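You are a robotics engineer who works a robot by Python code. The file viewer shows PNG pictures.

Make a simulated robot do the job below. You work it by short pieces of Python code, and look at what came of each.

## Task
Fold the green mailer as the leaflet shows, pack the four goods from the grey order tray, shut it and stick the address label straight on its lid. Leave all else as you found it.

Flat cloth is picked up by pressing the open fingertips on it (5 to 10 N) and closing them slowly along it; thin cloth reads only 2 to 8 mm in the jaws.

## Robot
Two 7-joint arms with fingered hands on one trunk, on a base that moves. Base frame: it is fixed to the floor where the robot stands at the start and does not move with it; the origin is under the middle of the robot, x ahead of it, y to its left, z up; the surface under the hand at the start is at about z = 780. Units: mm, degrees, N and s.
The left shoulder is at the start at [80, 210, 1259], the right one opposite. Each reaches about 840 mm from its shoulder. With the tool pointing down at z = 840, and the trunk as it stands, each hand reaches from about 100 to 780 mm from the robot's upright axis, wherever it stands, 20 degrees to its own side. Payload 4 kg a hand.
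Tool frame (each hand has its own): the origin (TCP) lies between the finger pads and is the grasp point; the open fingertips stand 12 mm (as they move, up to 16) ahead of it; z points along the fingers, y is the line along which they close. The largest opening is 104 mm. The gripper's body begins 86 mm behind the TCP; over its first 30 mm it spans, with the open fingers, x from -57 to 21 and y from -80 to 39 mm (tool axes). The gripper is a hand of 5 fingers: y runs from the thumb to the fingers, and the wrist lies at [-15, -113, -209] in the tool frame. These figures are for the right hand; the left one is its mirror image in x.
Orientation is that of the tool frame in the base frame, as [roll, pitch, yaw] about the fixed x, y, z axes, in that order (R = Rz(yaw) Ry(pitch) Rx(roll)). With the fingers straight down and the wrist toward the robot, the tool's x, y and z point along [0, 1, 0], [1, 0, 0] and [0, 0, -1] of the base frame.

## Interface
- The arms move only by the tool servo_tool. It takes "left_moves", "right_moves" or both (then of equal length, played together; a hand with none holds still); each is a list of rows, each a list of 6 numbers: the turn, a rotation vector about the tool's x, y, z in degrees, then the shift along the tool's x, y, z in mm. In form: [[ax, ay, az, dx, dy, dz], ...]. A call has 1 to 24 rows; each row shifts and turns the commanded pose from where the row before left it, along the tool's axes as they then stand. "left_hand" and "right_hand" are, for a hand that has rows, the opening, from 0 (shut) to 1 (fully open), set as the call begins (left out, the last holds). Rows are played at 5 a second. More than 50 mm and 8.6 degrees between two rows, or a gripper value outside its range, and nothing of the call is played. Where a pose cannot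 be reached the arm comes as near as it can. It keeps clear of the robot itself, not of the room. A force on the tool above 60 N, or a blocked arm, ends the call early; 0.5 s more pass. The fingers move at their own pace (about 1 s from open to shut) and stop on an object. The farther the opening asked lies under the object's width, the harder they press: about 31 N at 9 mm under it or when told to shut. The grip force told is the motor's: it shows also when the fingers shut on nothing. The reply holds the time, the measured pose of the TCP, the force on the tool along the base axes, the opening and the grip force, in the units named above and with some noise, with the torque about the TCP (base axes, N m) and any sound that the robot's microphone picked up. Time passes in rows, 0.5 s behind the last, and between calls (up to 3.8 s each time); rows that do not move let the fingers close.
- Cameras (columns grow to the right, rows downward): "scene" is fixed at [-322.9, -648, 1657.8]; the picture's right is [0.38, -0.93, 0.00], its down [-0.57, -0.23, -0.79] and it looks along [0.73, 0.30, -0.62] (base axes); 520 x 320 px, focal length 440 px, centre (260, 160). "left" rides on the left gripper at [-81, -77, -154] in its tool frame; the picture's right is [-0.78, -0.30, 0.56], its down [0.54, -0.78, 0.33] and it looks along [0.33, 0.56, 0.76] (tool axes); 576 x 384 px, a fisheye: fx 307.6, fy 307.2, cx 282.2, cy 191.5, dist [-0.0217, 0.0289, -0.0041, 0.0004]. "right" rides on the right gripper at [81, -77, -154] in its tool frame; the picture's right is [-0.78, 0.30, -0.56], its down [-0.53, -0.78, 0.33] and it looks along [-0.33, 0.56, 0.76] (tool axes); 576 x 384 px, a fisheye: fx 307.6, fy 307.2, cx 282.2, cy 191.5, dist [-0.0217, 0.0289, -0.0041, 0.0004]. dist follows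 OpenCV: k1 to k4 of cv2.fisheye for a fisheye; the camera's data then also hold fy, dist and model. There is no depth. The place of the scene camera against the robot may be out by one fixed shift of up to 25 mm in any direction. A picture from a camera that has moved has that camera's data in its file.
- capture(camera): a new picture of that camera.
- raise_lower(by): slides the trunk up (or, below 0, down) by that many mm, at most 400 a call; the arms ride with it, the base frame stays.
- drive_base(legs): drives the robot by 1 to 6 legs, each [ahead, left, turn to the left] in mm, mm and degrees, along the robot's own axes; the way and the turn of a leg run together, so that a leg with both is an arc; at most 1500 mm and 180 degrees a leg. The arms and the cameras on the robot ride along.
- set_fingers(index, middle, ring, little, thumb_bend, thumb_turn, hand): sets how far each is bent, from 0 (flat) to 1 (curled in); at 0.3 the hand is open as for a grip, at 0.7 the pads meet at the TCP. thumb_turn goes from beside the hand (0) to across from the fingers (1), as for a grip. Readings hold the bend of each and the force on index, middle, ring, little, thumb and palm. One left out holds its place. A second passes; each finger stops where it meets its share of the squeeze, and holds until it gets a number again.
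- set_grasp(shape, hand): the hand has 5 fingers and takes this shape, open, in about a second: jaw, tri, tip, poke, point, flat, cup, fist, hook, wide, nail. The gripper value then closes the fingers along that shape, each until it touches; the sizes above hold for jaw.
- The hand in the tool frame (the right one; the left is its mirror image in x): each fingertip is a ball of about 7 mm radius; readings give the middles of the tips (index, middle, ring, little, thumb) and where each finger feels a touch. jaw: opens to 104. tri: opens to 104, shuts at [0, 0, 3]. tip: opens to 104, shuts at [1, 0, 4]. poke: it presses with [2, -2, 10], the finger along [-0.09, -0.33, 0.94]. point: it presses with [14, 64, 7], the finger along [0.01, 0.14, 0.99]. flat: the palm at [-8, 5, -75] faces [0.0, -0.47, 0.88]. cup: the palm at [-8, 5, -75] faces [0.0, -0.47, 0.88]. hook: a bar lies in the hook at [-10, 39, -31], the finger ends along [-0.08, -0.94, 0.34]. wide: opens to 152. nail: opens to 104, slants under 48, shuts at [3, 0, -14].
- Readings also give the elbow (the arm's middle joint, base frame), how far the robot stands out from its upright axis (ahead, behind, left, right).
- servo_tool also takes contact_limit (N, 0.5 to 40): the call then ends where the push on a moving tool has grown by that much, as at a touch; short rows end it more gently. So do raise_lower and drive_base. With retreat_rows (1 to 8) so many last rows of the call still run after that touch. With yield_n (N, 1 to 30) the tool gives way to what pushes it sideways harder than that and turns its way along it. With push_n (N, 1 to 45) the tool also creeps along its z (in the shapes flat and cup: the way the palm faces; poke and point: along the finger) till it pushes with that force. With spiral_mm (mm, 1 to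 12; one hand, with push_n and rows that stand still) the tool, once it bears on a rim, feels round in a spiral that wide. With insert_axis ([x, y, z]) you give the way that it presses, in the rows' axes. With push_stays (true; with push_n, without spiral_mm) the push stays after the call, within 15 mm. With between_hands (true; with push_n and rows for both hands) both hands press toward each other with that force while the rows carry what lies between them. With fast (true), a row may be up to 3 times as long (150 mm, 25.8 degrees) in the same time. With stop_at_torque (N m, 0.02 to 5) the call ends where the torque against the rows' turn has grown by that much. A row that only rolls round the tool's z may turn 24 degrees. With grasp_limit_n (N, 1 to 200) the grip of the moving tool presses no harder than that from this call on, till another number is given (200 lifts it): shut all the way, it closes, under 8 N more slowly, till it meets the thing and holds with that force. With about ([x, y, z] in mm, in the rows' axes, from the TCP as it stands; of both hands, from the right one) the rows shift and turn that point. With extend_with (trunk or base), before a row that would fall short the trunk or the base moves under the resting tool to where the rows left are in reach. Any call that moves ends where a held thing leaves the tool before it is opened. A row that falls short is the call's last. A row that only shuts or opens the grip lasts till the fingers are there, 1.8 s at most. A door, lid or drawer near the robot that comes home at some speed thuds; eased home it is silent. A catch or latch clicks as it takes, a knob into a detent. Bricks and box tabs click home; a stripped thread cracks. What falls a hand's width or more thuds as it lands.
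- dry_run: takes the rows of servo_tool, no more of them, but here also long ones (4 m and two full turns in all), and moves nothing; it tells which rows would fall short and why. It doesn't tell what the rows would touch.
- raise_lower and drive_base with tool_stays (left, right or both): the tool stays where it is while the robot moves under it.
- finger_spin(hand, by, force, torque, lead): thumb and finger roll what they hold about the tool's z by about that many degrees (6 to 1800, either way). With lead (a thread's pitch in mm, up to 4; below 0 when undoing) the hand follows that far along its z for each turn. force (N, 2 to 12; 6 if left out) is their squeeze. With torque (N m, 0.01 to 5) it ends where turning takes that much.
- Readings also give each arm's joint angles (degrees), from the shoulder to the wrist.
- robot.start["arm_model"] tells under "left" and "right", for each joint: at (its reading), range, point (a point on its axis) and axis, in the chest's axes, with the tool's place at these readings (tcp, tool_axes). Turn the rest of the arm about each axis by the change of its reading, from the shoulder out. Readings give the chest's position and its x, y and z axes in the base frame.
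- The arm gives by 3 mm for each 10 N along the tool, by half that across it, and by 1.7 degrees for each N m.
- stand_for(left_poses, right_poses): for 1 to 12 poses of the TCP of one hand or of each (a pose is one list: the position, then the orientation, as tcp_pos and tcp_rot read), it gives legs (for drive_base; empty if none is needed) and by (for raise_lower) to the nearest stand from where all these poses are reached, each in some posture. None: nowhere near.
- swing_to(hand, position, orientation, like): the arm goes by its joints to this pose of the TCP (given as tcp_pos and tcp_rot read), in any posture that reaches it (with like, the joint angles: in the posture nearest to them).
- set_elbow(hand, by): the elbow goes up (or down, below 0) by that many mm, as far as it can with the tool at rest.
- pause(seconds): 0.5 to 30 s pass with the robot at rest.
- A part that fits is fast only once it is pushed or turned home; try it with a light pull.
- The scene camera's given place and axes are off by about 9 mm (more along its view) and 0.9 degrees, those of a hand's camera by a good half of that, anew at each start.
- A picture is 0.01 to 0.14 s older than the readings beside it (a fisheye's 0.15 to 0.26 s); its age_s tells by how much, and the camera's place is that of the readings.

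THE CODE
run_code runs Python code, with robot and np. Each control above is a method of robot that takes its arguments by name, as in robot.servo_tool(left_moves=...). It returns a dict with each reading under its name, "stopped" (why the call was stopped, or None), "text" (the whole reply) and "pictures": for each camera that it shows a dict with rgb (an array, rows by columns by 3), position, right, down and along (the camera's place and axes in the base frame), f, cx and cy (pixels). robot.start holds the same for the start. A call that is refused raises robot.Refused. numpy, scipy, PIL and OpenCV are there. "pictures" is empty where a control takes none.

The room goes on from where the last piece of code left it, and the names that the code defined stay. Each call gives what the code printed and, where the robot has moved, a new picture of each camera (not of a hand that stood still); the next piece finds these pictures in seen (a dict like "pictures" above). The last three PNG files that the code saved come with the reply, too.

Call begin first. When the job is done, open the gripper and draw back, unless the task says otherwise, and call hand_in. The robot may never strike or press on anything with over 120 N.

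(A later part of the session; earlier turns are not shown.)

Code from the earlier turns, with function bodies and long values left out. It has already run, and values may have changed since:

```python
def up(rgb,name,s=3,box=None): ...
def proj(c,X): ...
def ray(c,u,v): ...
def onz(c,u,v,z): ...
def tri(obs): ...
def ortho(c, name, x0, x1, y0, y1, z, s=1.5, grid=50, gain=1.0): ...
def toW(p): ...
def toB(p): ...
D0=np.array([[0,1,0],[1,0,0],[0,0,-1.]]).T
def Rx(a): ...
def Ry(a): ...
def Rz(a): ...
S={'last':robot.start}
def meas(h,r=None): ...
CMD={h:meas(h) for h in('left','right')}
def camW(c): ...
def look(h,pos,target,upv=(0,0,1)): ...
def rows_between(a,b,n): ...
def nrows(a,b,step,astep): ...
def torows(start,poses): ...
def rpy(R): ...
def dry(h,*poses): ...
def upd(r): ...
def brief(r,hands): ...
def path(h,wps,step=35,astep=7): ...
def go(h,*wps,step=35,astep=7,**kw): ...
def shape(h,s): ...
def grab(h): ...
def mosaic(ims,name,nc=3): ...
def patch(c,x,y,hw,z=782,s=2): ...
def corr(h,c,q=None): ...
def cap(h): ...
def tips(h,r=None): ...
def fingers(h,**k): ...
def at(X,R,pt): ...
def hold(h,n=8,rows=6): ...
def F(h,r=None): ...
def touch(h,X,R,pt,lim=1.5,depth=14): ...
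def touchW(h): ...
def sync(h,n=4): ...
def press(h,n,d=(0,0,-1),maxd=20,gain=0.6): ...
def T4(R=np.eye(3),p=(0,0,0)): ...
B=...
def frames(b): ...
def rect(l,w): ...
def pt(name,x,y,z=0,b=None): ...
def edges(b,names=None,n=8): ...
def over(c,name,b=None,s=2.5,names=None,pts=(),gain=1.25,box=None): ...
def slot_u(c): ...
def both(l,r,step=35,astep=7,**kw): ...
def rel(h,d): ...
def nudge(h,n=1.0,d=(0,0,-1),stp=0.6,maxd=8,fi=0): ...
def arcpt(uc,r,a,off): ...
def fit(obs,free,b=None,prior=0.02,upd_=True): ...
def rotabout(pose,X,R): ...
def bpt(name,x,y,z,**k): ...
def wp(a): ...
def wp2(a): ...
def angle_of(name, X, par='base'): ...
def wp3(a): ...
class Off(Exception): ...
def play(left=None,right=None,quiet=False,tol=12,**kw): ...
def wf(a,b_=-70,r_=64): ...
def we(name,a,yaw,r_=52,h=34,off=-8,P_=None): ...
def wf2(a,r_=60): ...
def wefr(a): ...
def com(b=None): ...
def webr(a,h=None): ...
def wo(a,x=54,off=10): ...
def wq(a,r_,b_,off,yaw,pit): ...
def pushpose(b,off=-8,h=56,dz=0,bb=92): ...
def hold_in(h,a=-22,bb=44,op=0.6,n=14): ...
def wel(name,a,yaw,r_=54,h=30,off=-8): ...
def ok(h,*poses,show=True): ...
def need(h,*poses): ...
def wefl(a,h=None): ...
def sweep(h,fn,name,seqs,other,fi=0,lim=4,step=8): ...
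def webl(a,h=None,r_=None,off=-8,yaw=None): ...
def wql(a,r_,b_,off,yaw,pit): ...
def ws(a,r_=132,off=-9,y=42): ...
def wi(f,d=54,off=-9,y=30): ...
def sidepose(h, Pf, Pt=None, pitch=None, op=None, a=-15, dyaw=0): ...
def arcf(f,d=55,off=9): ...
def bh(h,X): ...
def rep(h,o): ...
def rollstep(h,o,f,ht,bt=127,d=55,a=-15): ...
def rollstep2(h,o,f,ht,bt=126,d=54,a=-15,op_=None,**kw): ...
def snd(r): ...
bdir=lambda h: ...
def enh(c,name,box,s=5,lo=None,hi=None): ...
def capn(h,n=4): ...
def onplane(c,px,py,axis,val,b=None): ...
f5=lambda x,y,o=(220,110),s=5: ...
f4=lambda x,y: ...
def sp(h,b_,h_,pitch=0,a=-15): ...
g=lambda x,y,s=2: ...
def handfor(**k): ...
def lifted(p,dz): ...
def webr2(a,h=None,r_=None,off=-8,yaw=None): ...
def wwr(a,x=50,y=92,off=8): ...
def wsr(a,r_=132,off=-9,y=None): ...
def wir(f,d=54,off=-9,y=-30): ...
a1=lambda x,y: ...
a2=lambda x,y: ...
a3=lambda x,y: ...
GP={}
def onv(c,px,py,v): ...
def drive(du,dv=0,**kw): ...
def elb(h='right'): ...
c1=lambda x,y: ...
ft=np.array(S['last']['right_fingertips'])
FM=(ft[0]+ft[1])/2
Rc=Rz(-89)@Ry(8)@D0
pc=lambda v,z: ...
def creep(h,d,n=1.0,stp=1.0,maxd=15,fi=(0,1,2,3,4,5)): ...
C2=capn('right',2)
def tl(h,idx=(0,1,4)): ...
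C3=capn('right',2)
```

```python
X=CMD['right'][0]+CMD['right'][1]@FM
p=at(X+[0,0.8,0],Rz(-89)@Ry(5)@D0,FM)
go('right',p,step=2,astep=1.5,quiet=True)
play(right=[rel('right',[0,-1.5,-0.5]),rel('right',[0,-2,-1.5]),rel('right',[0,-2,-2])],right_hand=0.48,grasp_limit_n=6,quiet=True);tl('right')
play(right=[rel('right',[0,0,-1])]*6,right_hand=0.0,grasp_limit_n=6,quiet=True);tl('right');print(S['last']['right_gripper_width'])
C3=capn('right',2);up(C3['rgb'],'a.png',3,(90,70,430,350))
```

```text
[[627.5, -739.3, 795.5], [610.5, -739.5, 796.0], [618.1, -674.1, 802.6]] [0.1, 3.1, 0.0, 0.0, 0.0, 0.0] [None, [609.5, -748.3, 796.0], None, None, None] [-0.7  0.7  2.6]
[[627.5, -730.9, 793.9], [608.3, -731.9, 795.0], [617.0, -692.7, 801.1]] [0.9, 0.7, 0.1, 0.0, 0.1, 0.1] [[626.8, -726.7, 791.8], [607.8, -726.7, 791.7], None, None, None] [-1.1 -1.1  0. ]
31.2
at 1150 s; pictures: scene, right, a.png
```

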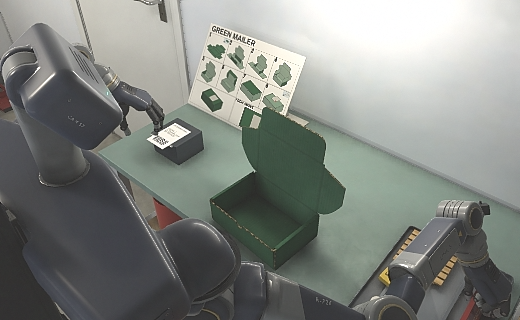

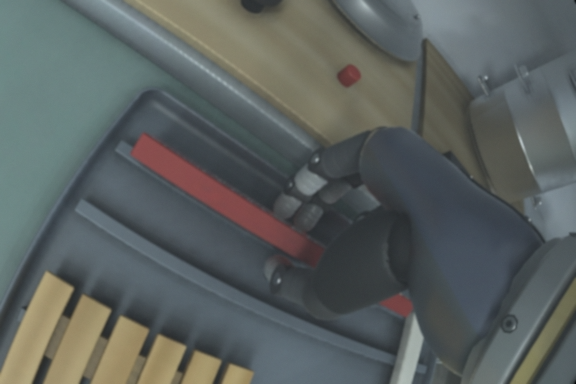

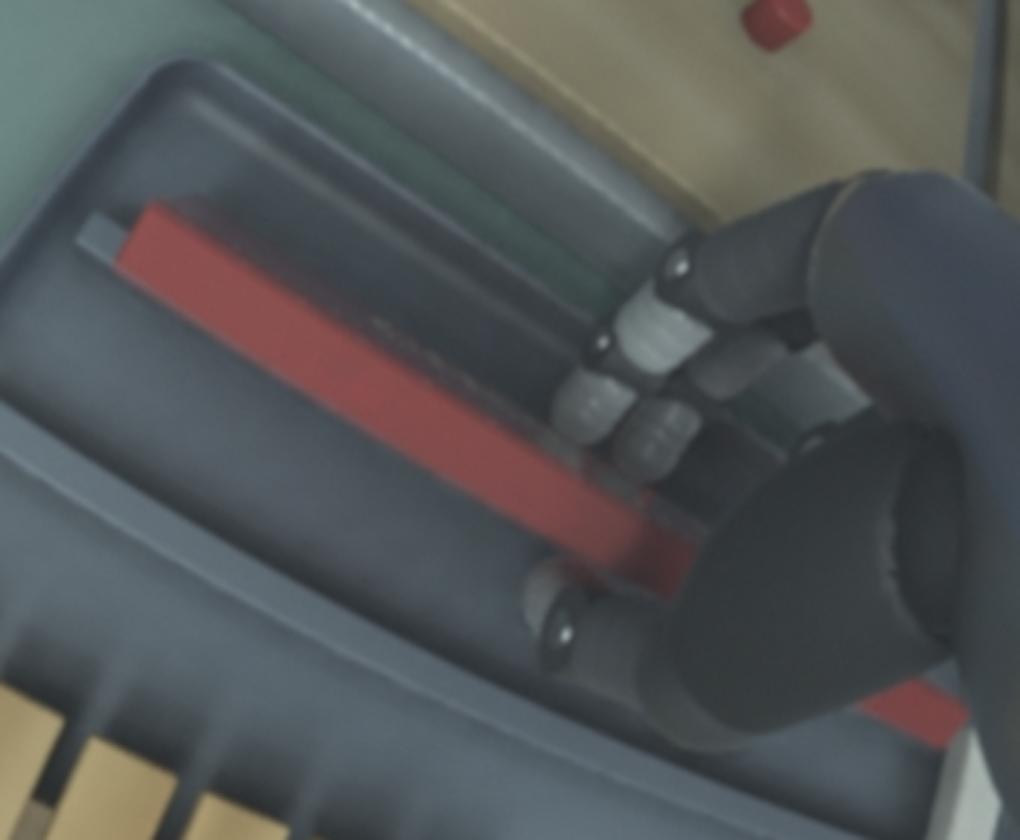

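```python
tl('right');tl('right');print(S['last']['right_gripper_width'],S['last']['right_finger_force'])
C3=capn('right',2);up(C3['rgb'],'a.png',3,(90,70,430,350))
cs=capn('scene',2);up(cs['rgb'],'b.png',7,(420,230,520,320))
```

```text
[[626.2, -726.3, 795.0], [609.9, -726.0, 795.1], [618.2, -698.2, 800.1]] [1.5, 1.3, 0.1, 0.1, 1.1, 0.0] [[625.4, -719.5, 794.3], [609.9, -721.0, 794.3], None, None, [618.7, -703.8, 799.8]] [ 0.3 -2.1 -0.3]
[[625.9, -724.8, 794.8], [609.8, -726.1, 795.3], [618.1, -698.3, 800.3]] [1.6, 1.1, 0.0, 0.0, 1.6, 0.0] [[625.0, -719.7, 794.3], [609.8, -719.4, 794.4], None, None, [618.1, -704.0, 798.1]] [ 0.5 -1.3  1.1]
18.8 6.3
at 1153 s; pictures: scene, right, a.png, b.png
```

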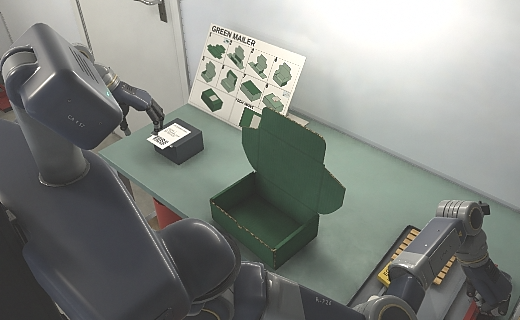

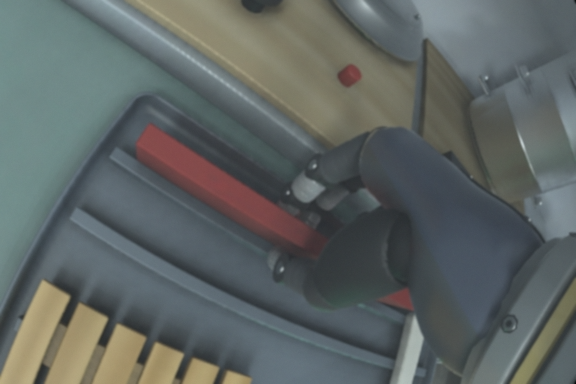

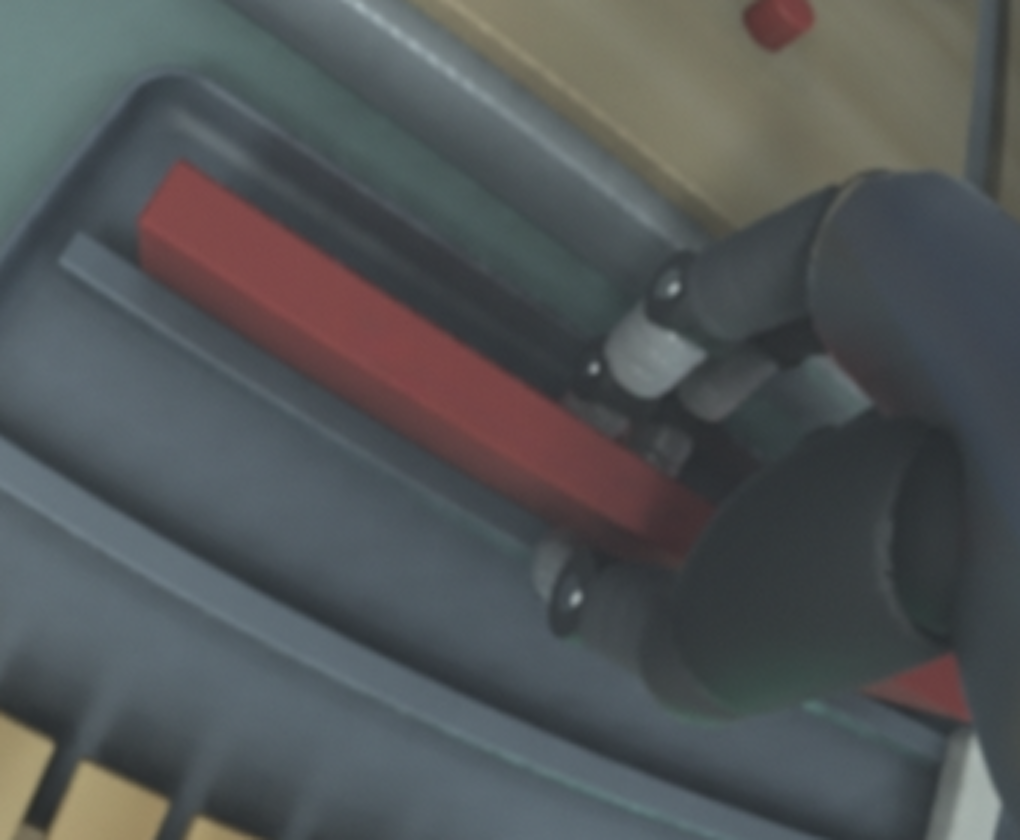

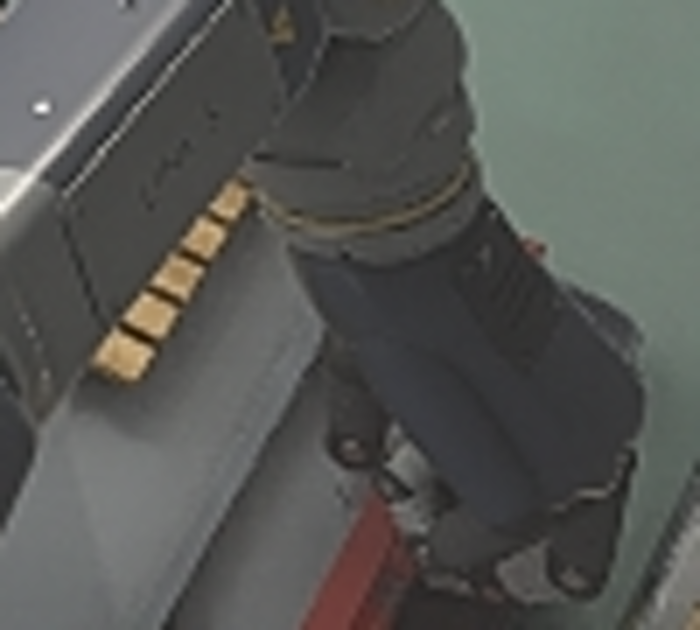

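```python
play(right=[CMD['right']]*4,right_hand=0.0,grasp_limit_n=14,quiet=True);tl('right')
z0=meas('right')[0][2];Tpick=meas('right')
r=go('right',rel('right',[0,0,20]),step=5,quiet=True);tl('right')
r=go('right',rel('right',[0,30,100]),step=15,quiet=True);snd(r);tl('right')
C4=capn('right',2);up(C4['rgb'],'a.png',2)
def ontool(c,h,px,py,axis,val):
    p,R=meas(h);o=R.T@(c['position']-p);d=R.T@ray(c,px,py);t=(val-o[axis])/d[axis];return np.round(o+t*d,1)
print('PIP',ontool(C4,'right',314,167,0,16),'DIP',ontool(C4,'right',288,193,0,15),'thumb IP',ontool(C4,'right',281,269,0,8))
```

```text
[[627.3, -723.4, 796.0], [608.7, -724.2, 796.1], [618.8, -700.4, 799.0]] [5.7, 4.5, 0.1, 0.0, 8.8, 0.0] [[627.1, -719.1, 794.5], [608.8, -719.2, 795.7], None, None, [615.8, -703.8, 797.5]] [ 0.9 -1.4 -0.1]
[[624.9, -723.2, 814.6], [608.6, -723.0, 814.4], [617.3, -701.6, 819.2]] [5.0, 4.1, 0.0, 0.0, 9.1, 0.1] [[625.8, -718.5, 814.3], [608.6, -718.9, 815.0], None, None, [618.3, -705.4, 820.4]] [-0.5  0.8 -0.4]
[[624.4, -693.1, 917.2], [608.6, -694.2, 917.4], [616.1, -671.0, 922.0]] [5.5, 3.6, 0.1, 0.0, 9.3, 0.0] [[624.7, -687.2, 917.0], [607.0, -690.0, 917.9], None, None, [616.5, -676.6, 922.4]] [-0.2 -0.5 -1. ]
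PIP [ 16.   36.9 -26.7] DIP [15.  28.1 -3.5] thumb IP [  8.  -21.8 -12.3]
at 1158 s; pictures: scene, right, a.png
```

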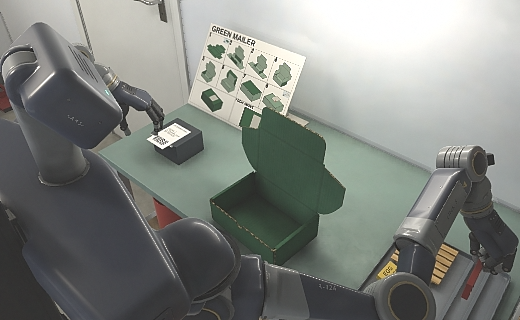

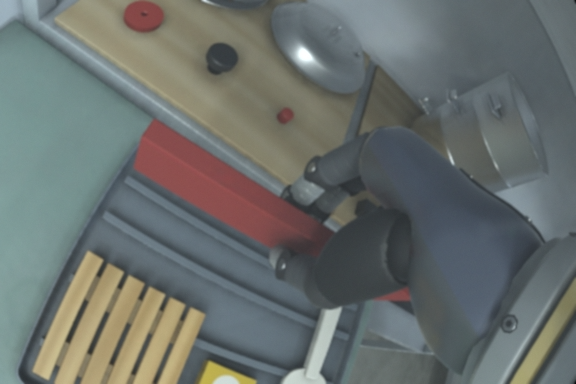

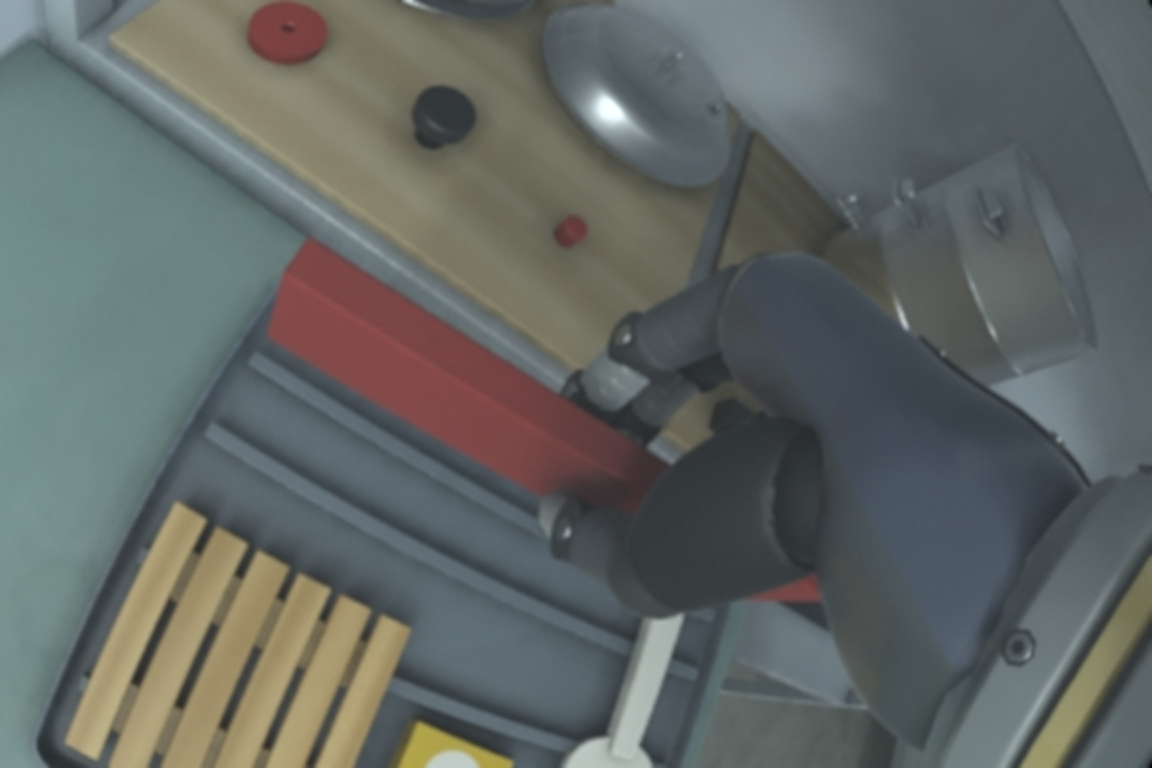

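```python
seq=[(np.array([560,-600,950.]),Rz(-60)@D0),(np.array([490,-500,960.]),Rz(-25)@D0),(np.array([465,-380,950.]),Rz(-4)@D0),(np.array([470,-200,920.]),Rz(-4)@D0)]
need('right',*seq)
for p in seq:
    r=go('right',p,step=25,astep=5,quiet=True);snd(r);print(elb(),r['right_finger forces'])
pl=(np.array([350,70,930.]),Rz(-62)@D0);need('left',pl);go('left',pl,quiet=True)
print(sync('right',2),sync('left',1))
cl=capn('left',3);cr=capn('right',3);over(cl,'a.png',s=2,gain=1.4);over(cr,'b.png',s=2,gain=1.4)
```

```text
every row is in reach
[ 253. -654. 1044.] [5.6, 3.7, 0.0, 0.1, 9.2, 0.0]
[ 211. -673. 1018.] [5.7, 3.5, 0.0, 0.0, 9.3, 0.0]
[ 260. -653. 1036.] [6.1, 3.6, 0.0, 0.0, 9.9, 0.0]
[ 397. -501. 1082.] [5.6, 4.4, 0.0, 0.1, 10.0, 0.1]
every row is in reach
[-1.8 -0.4 -0.6] [ 0.4  0.2 -2. ]
at 1169 s; pictures: scene, right, left, a.png, b.png
```

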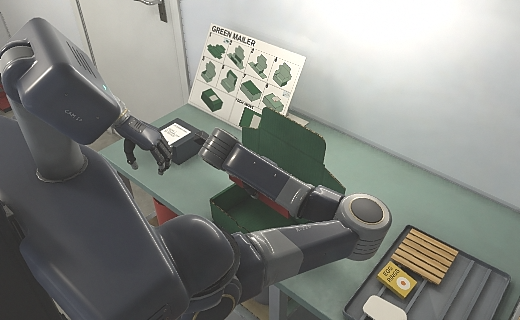

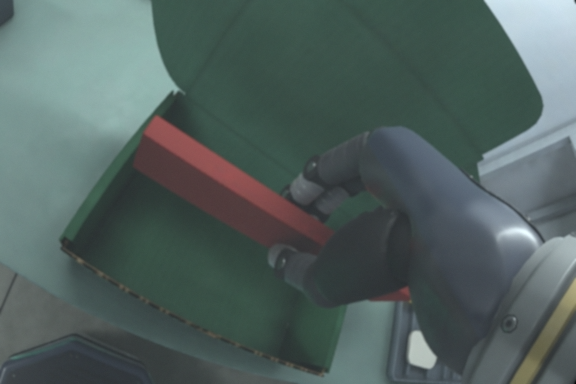

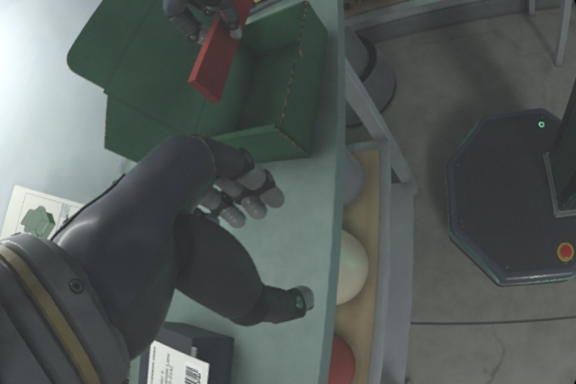

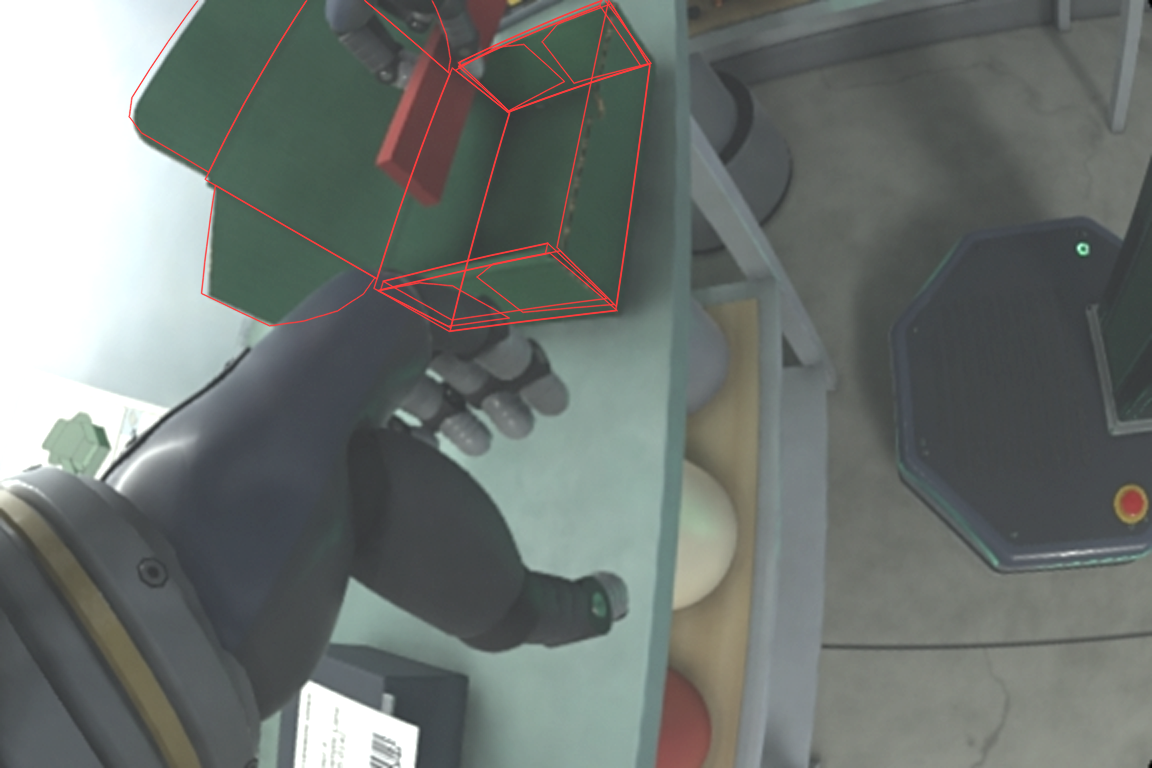

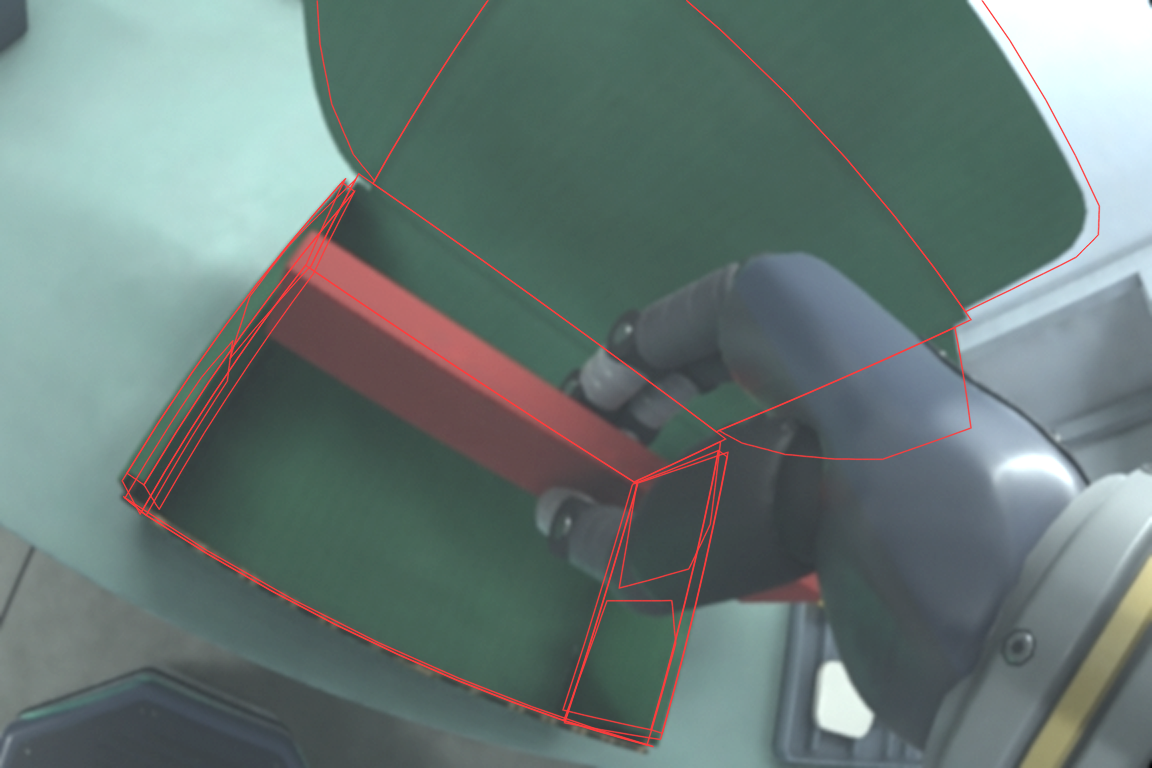

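```python
p,R=meas('right')
for k,o in {'top back':[(cl,*g(376,162)),(cr,*g(314,230))],'top front':[(cl,*g(389,165)),(cr,*g(289,264))],'bot front':[(cl,*g(438,203)),(cr,*g(269,335))]}.items():
    X,res=tri(o);print(k,np.round(R.T@(X-p),1),np.array(res).ravel())
print(touchW('right'),[l for l in S['last']['text'].split('\n') if 'right_touch' in l])
# long edge direction from right camera, assuming constant tool z
for z in (-26,):
    print([ontool(cr,'right',*g(*q),2,z) for q in[(289,264),(400,340),(520,420),(620,485)]])
up(cl['rgb'],'a.png',8,(160,0,280,120))
```

```text
top back [100.    4.5 -28.6] [-0.8  0.3 -0.2  2.1]
top front [100.9  -2.8 -23.4] [-0.1  0.  -0.   0.3]
bot front [100.   -1.1  18. ] [ 0.3 -0.1 -0.  -0.6]
[[478.7, -192.4, 914.9], [477.4, -211.0, 915.6], None, None, [466.1, -199.4, 917.5]] ['right_touch: [[8.7, 10.0, 4.5], [-10.0, 9.9, 3.8], -, -, [0.9, -2.1, 1.9]]']
[array([100.6,  -4.2, -26. ]), array([ 69.4,  -4.7, -26. ]), array([ 34.9,  -5.3, -26. ]), array([  2.5,  -5.9, -26. ])]
at 1169 s; pictures: a.png
```

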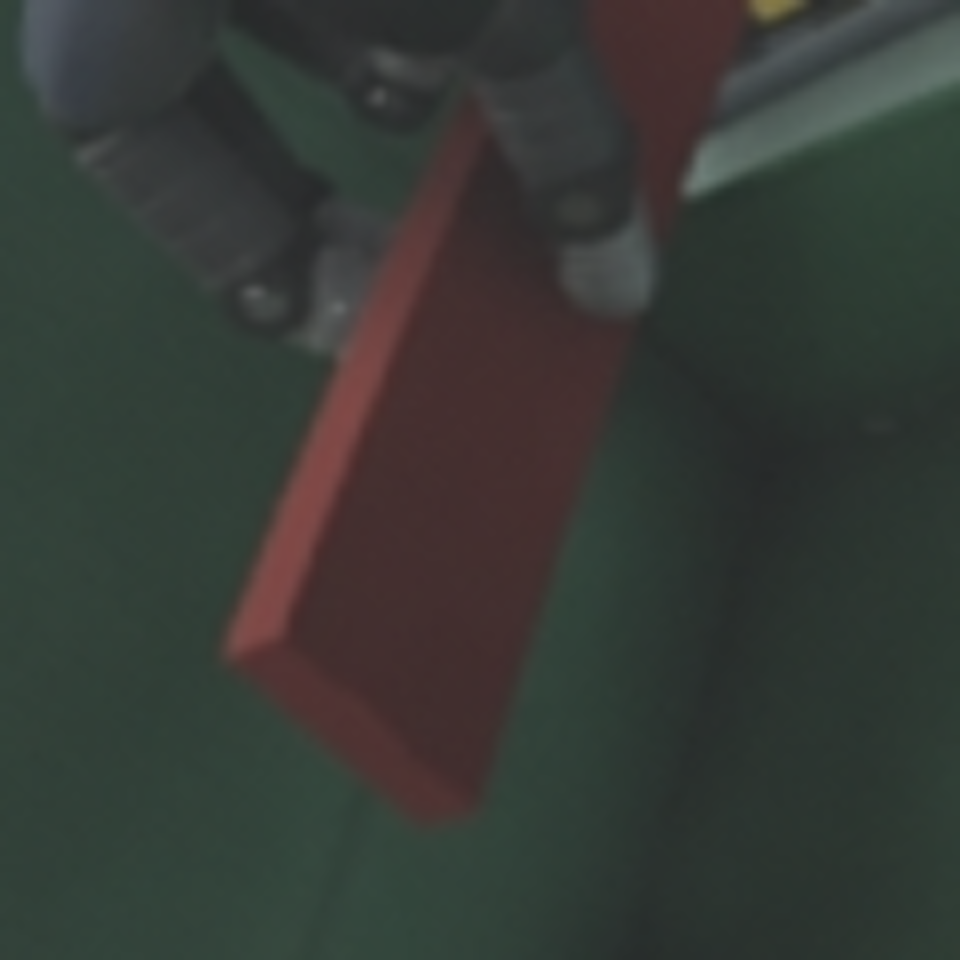

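```python
obs=[(cr,'sl',76,77,*g(122,492)),(cr,'sr',76,-77,*g(655,749)),(cr,'back',76,114.5,*g(358,183)),(cr,'lid',149,-106.5,*g(966,320)),
(cl,'base',-77,118.7,*g(615,313)),(cl,'base',-77,-118.7,*g(655,66)),(cl,'front',76,-114.5,*g(563,250)),(cl,'lid',149,106.5,*g(207,182)),(cl,'front',76,114.5,*g(613,8))]
b=fit(obs,['u','v','yaw','z','lid'],upd_=False);B.update(b);B['z']=782
Rp=Rz(B['yaw']-1)@D0
pp=lambda h_,a=12,bb=0:at(pt('base',a,bb,h_),Rp,[0,4,18])
need('right',pp(100),pp(0))
go('right',pp(95),step=15,quiet=True);sync('right',2);go('right',pp(82),quiet=True)
cr=capn('right',2);over(cr,'b.png',s=1.6,gain=1.4)
r=go('right',pp(20),step=10,quiet=True,contact_limit=3)
if not r['stopped']: r=go('right',pp(-3),step=2,quiet=True,contact_limit=2.5)
tl('right');print(bh('left',meas('right')[0]+meas('right')[1]@[0,4,18]))
cr=capn('right',2);over(cr,'a.png',s=1.6,gain=1.6)
```

```text
{'u': 486.8, 'v': -200.1, 'yaw': -4.6, 'z': 778.9, 'lid': 2.2} res [-0. -2. -0. -1. -0. -0. -1. -0.  3. -0.  1. -2. -0. -1.  0. -0.  1. -4.]
every row is in reach
[[511.6, -195.6, 796.4], [511.2, -212.4, 796.4], [488.9, -200.7, 796.9]] [6.3, 3.7, 0.0, 0.0, 10.2, 0.0] [[508.3, -194.8, 794.7], [504.8, -212.5, 795.1], None, None, [494.0, -201.2, 798.1]] [-0.2 -0.5  0.4]
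[13.8, -0.9, -0.9]
at 1178 s; pictures: scene, right, b.png, a.png
```

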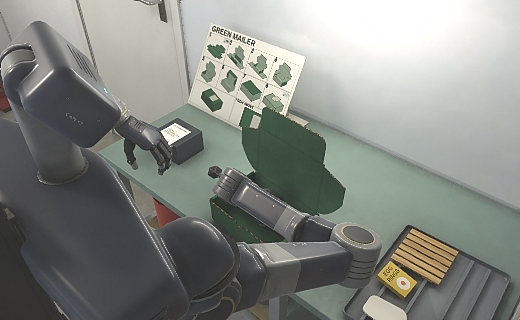

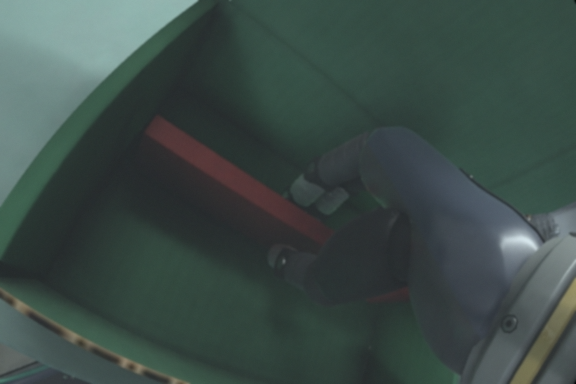

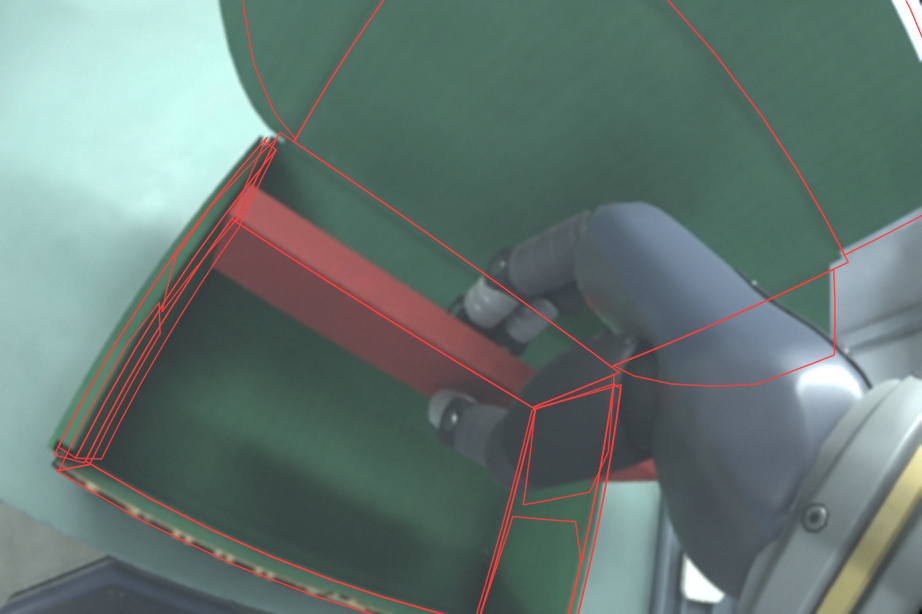

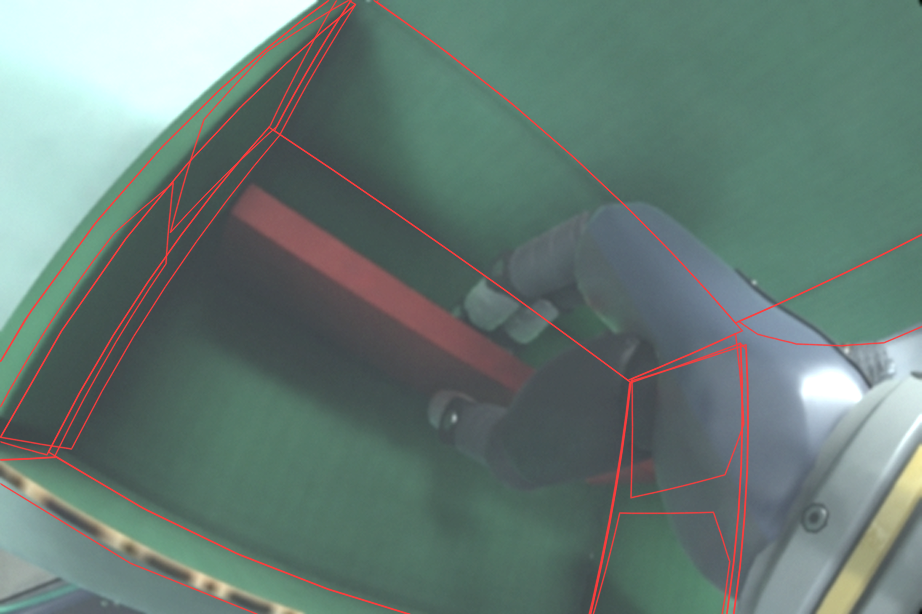

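```python
for i in range(6):
    r=play(right=[rel('right',[0,0,-1])]*2,quiet=True);r=upd(robot.pause(seconds=0.5))
    f=toW(r['right_mean force']);print(np.round(f,1),round(meas('right')[0][2],1))
    if f[2]>1.2: break
r=play(right=[CMD['right']]*3,right_hand=0.22,quiet=True);snd(r)
r=go('right',rel('right',[0,0,48]),step=8,quiet=True);snd(r)
cr=capn('right',2);over(cr,'a.png',s=1.6,gain=1.8,b=False)
```

```text
[ 0.  -0.   2.9] 797.6
at 1183 s; pictures: scene, right, a.png
```

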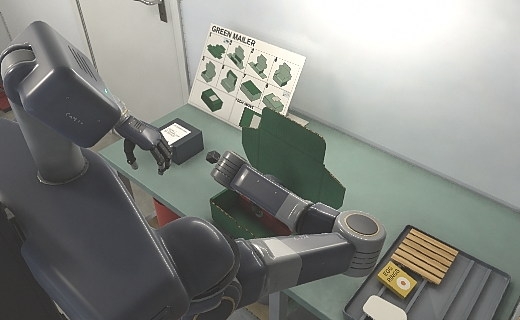

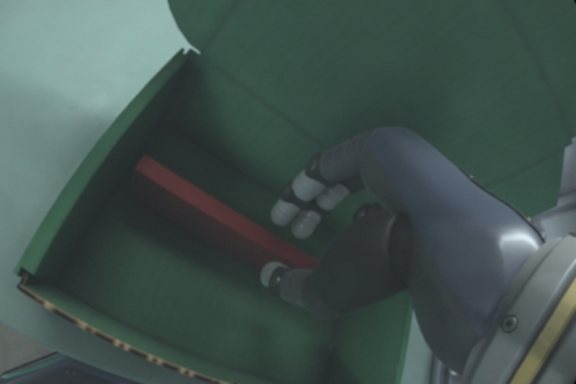

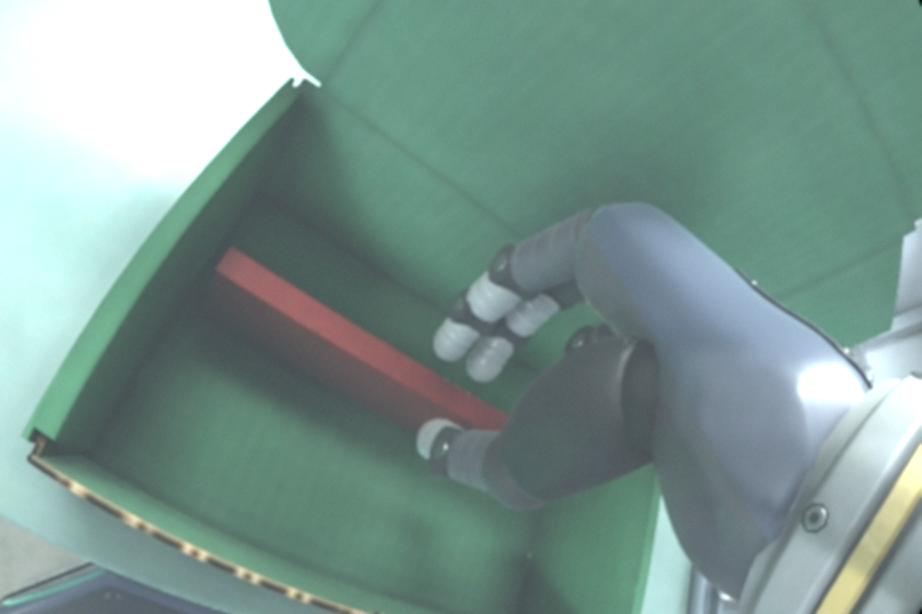

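```python
Rq=Rz(B['yaw'])@Ry(12)@D0
q=lambda a,h_:(pt('base',a,0,h_),Rq)
need('right',q(-32,75),q(-32,38),q(-2,38))
go('right',rel('right',[0,0,15]),q(-32,75),step=15,quiet=True,right_hand=0.02)
r=go('right',q(-32,38),step=10,quiet=True,contact_limit=3)
if not r['stopped']:
    r=go('right',q(-4,38),step=3,quiet=True,contact_limit=3);snd(r)
r=go('right',q(-15,120),step=20,quiet=True);snd(r)
cr=capn('right',2);over(cr,'a.png',s=2,gain=1.6)
```

```text
every row is in reach
at 1190 s; pictures: scene, right, a.png
```

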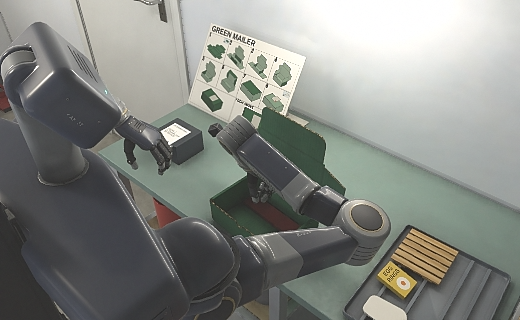

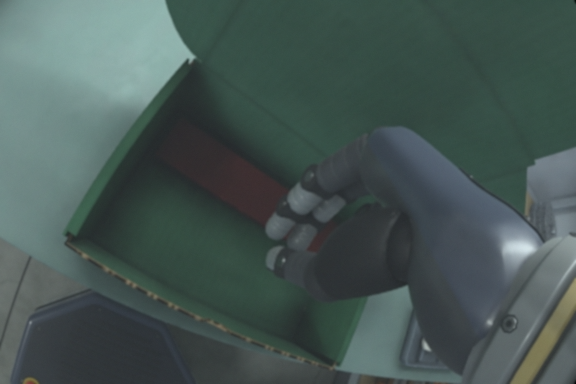

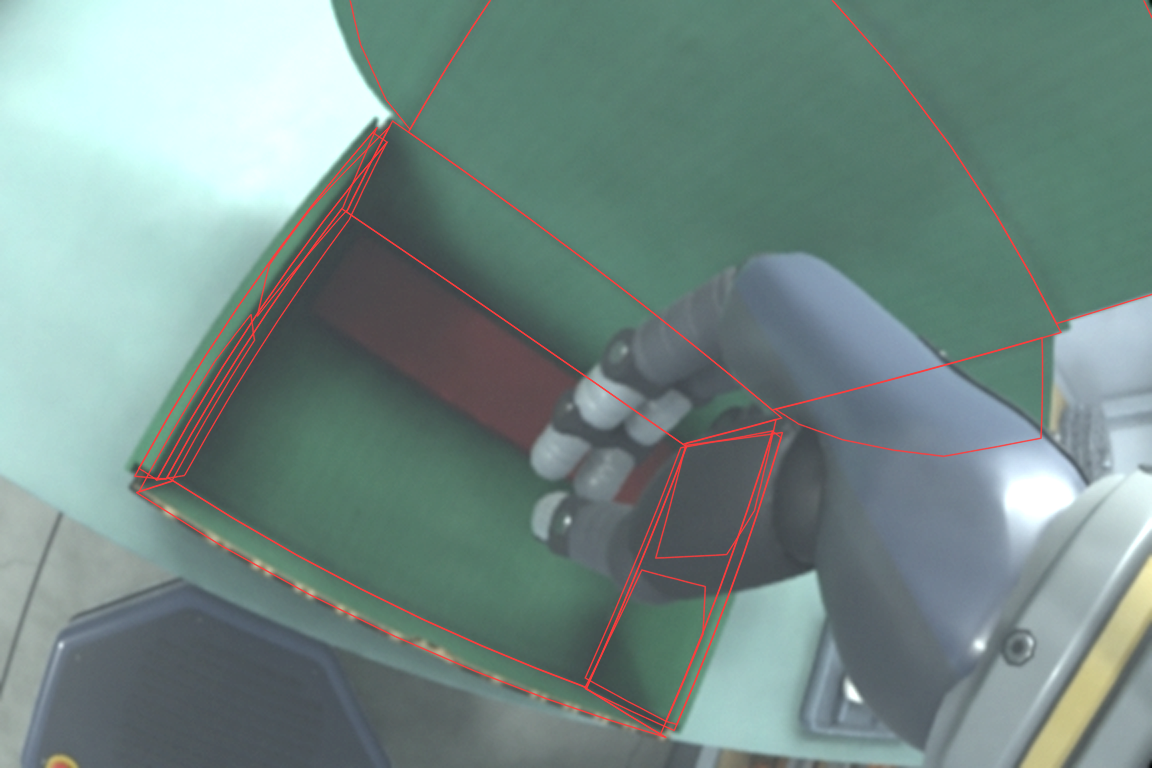

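```python
print([onplane(cr,*g(*q_),2,10) for q_ in[(356,243),(312,312),(525,450),(575,372)]])
seq=[(np.array([465,-380,950.]),Rz(-4)@D0),(np.array([480,-520,940.]),Rz(-10)@D0),(np.array([530,-600,900.]),Rz(-20)@D0)]
need('right',*seq)
for p in seq:
    r=go('right',p,step=30,astep=6,quiet=True,right_hand=0.7);print(elb())
sync('right',1);E1=capn('right',3)
go('right',(np.array([590,-590,890.]),Rz(-50)@D0),quiet=True);sync('right',1);E2=capn('right',3);print(elb())
up(E1['rgb'],'a.png',2);up(E2['rgb'],'b.png',2);ortho(E1,'c.png',420,760,-700,-480,803,s=3,gain=1.2)
```

```text
[array([ 60.5, 100.3,  10. ]), array([20.5, 98.9, 10. ]), array([ 19.7, -22.1,  10. ]), array([ 69.7, -28.2,  10. ])]
every row is in reach
[ 259. -657. 1064.]
[ 147. -688. 1039.]
[ 150. -682. 1018.]
[ 250. -654. 1030.]
at 1197 s; pictures: scene, right, a.png, b.png, c.png
```

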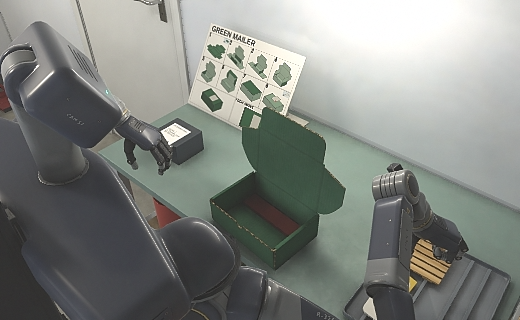

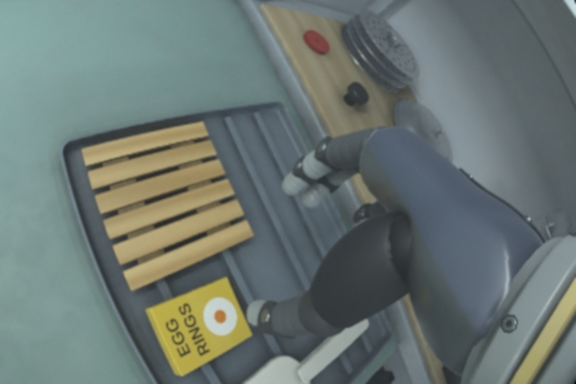

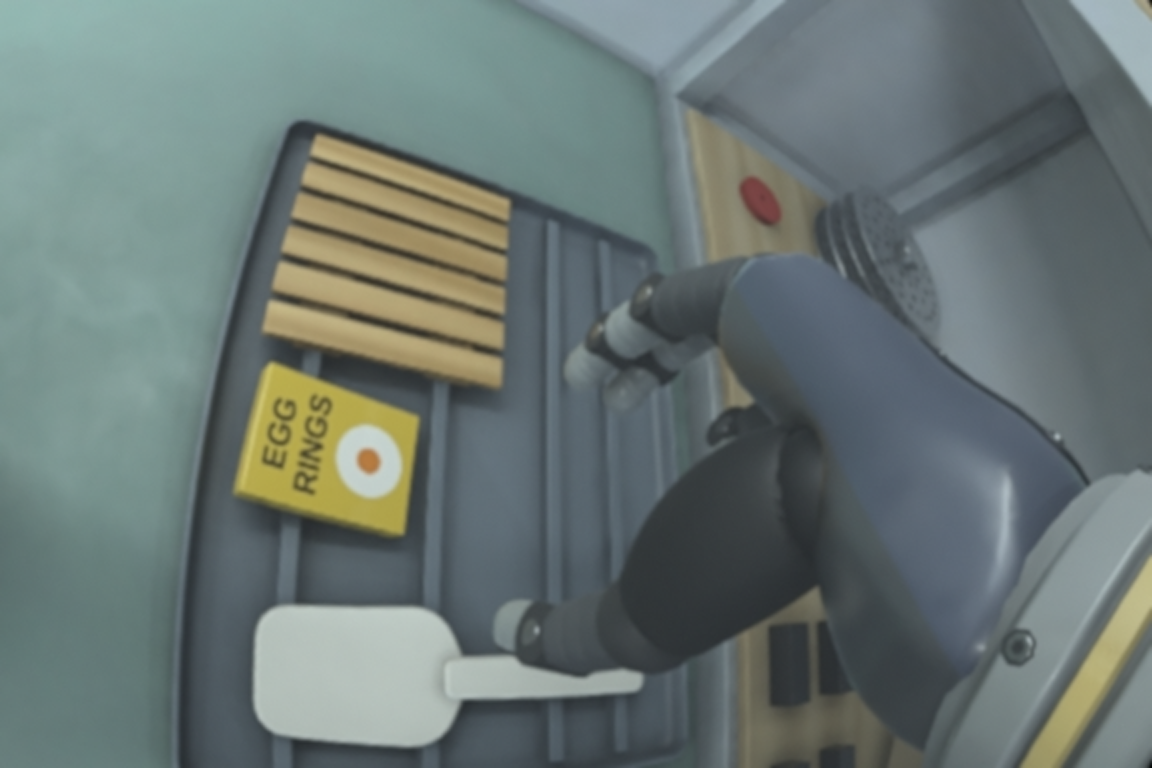

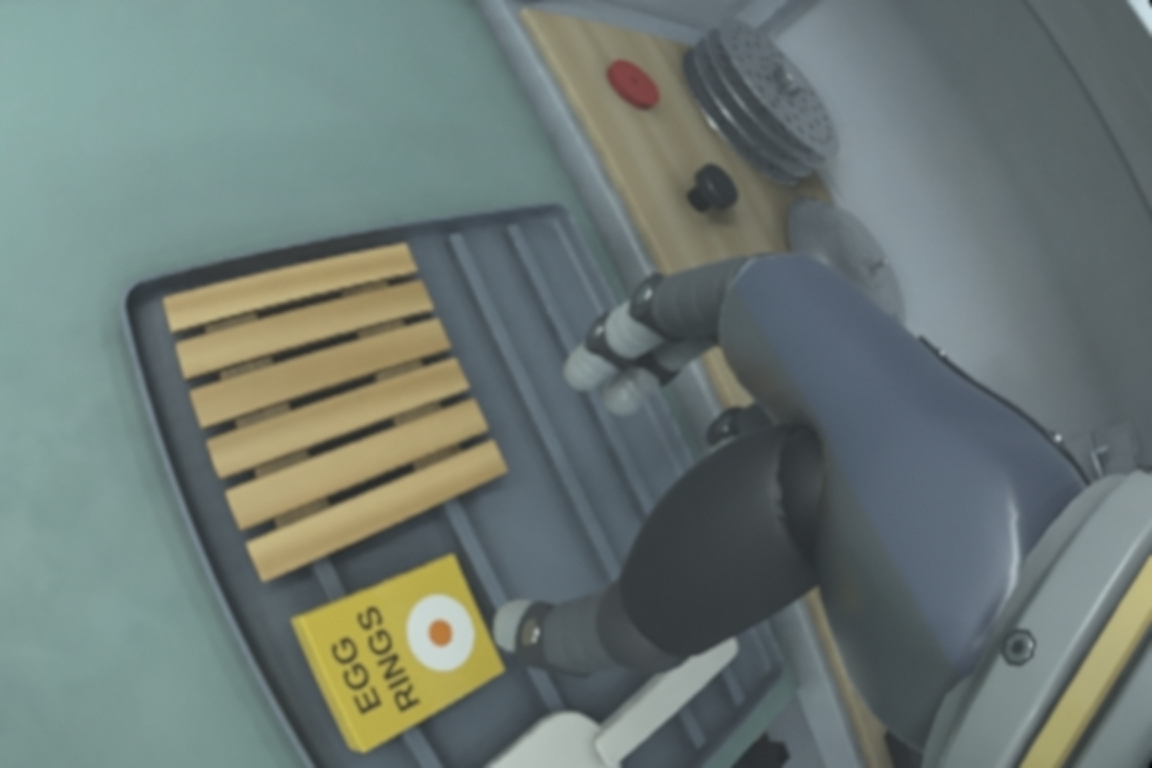

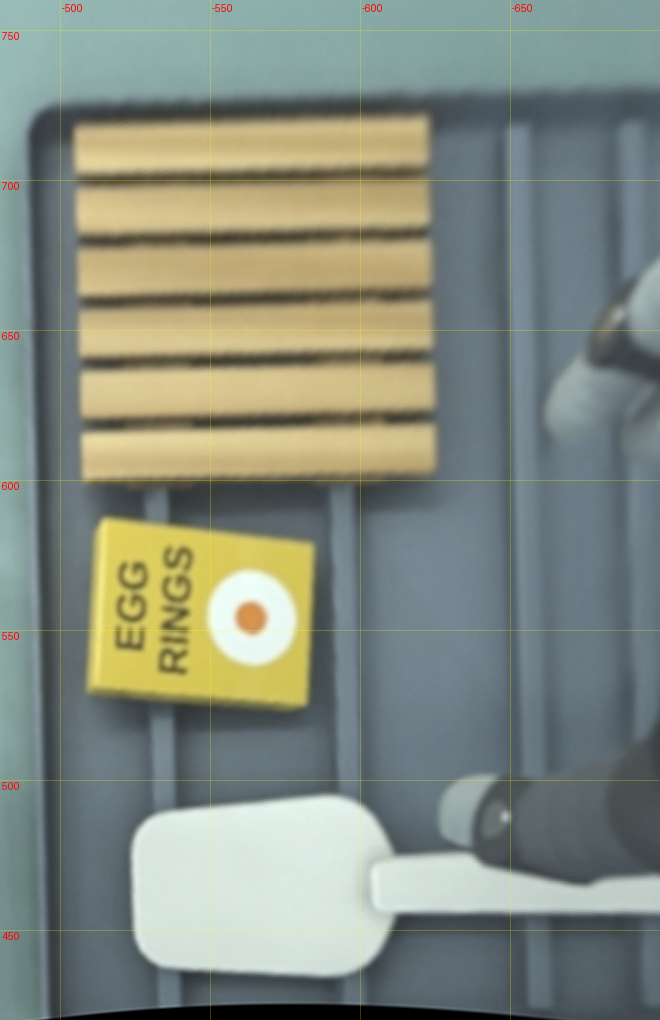

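```python
e1=lambda x,y:(E1,*g(x,y));e2=lambda x,y:(E2,*g(x,y))
for k,o in {'egg BL':[e1(274,362),e2(300,617)],'egg BR':[e1(420,417),e2(455,553)],'egg FR':[e1(405,533),e2(506,672)],'egg FL':[e1(240,488),e2(362,752)],'tr BL':[e1(317,133),e2(163,297)],'tr BR':[e1(511,198),e2(408,242)],'tr FR':[e1(502,383),e2(508,468)],'tr FL':[e1(262,327),e2(263,578)]}.items():
    X,res=tri(o);GP[k]=X;print(k,np.round(X,1),np.array(res).ravel())
play(right=[CMD['right']]*3,right_hand=0.62,quiet=True)
Re=Rx(8)@Rz(-4)@D0
pe=lambda z,u=554.5,v=-559:at([u,v,z],Re,[0,0,3.5])
need('right',pe(850),pe(795))
go('right',pe(860),quiet=True);print(elb());sync('right',2);go('right',pe(815),step=12,quiet=True);tl('right');print(elb())
cr=capn('right',2);over(cr,'a.png',s=3,b=False,box=(100,80,420,360),gain=1.2)
```

```text
egg BL [ 585.2 -514.3  808.1] [-1.5 -0.   1.4 -1. ]
egg BR [ 581.3 -587.3  795.8] [-0.3  0.   0.2 -0.2]
egg FR [ 526.  -582.8  800.3] [-1.   0.1  0.8 -0.6]
egg FL [ 530.6 -510.5  810.3] [-0.7 -0.   0.6 -0.5]
tr BL [ 720.5 -504.6  800.7] [-0.4 -0.   0.4 -0.3]
tr BR [ 722.6 -622.9  803. ] [-0.3  0.   0.2 -0.2]
tr FR [ 605.7 -625.4  802.3] [-0.4  0.   0.3 -0.2]
tr FL [ 602.9 -507.2  800.8] [-0. -0.  0. -0.]
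every row is in reach
[ 157. -669.  992.]
[[593.4, -551.2, 815.2], [592.2, -569.0, 812.8], [514.1, -554.6, 816.1]] [0.1, 0.1, 0.2, 0.1, 0.0, 0.1] None [-0.3  0.4  0.2]
[ 151. -663.  968.]
at 1203 s; pictures: scene, right, a.png
```

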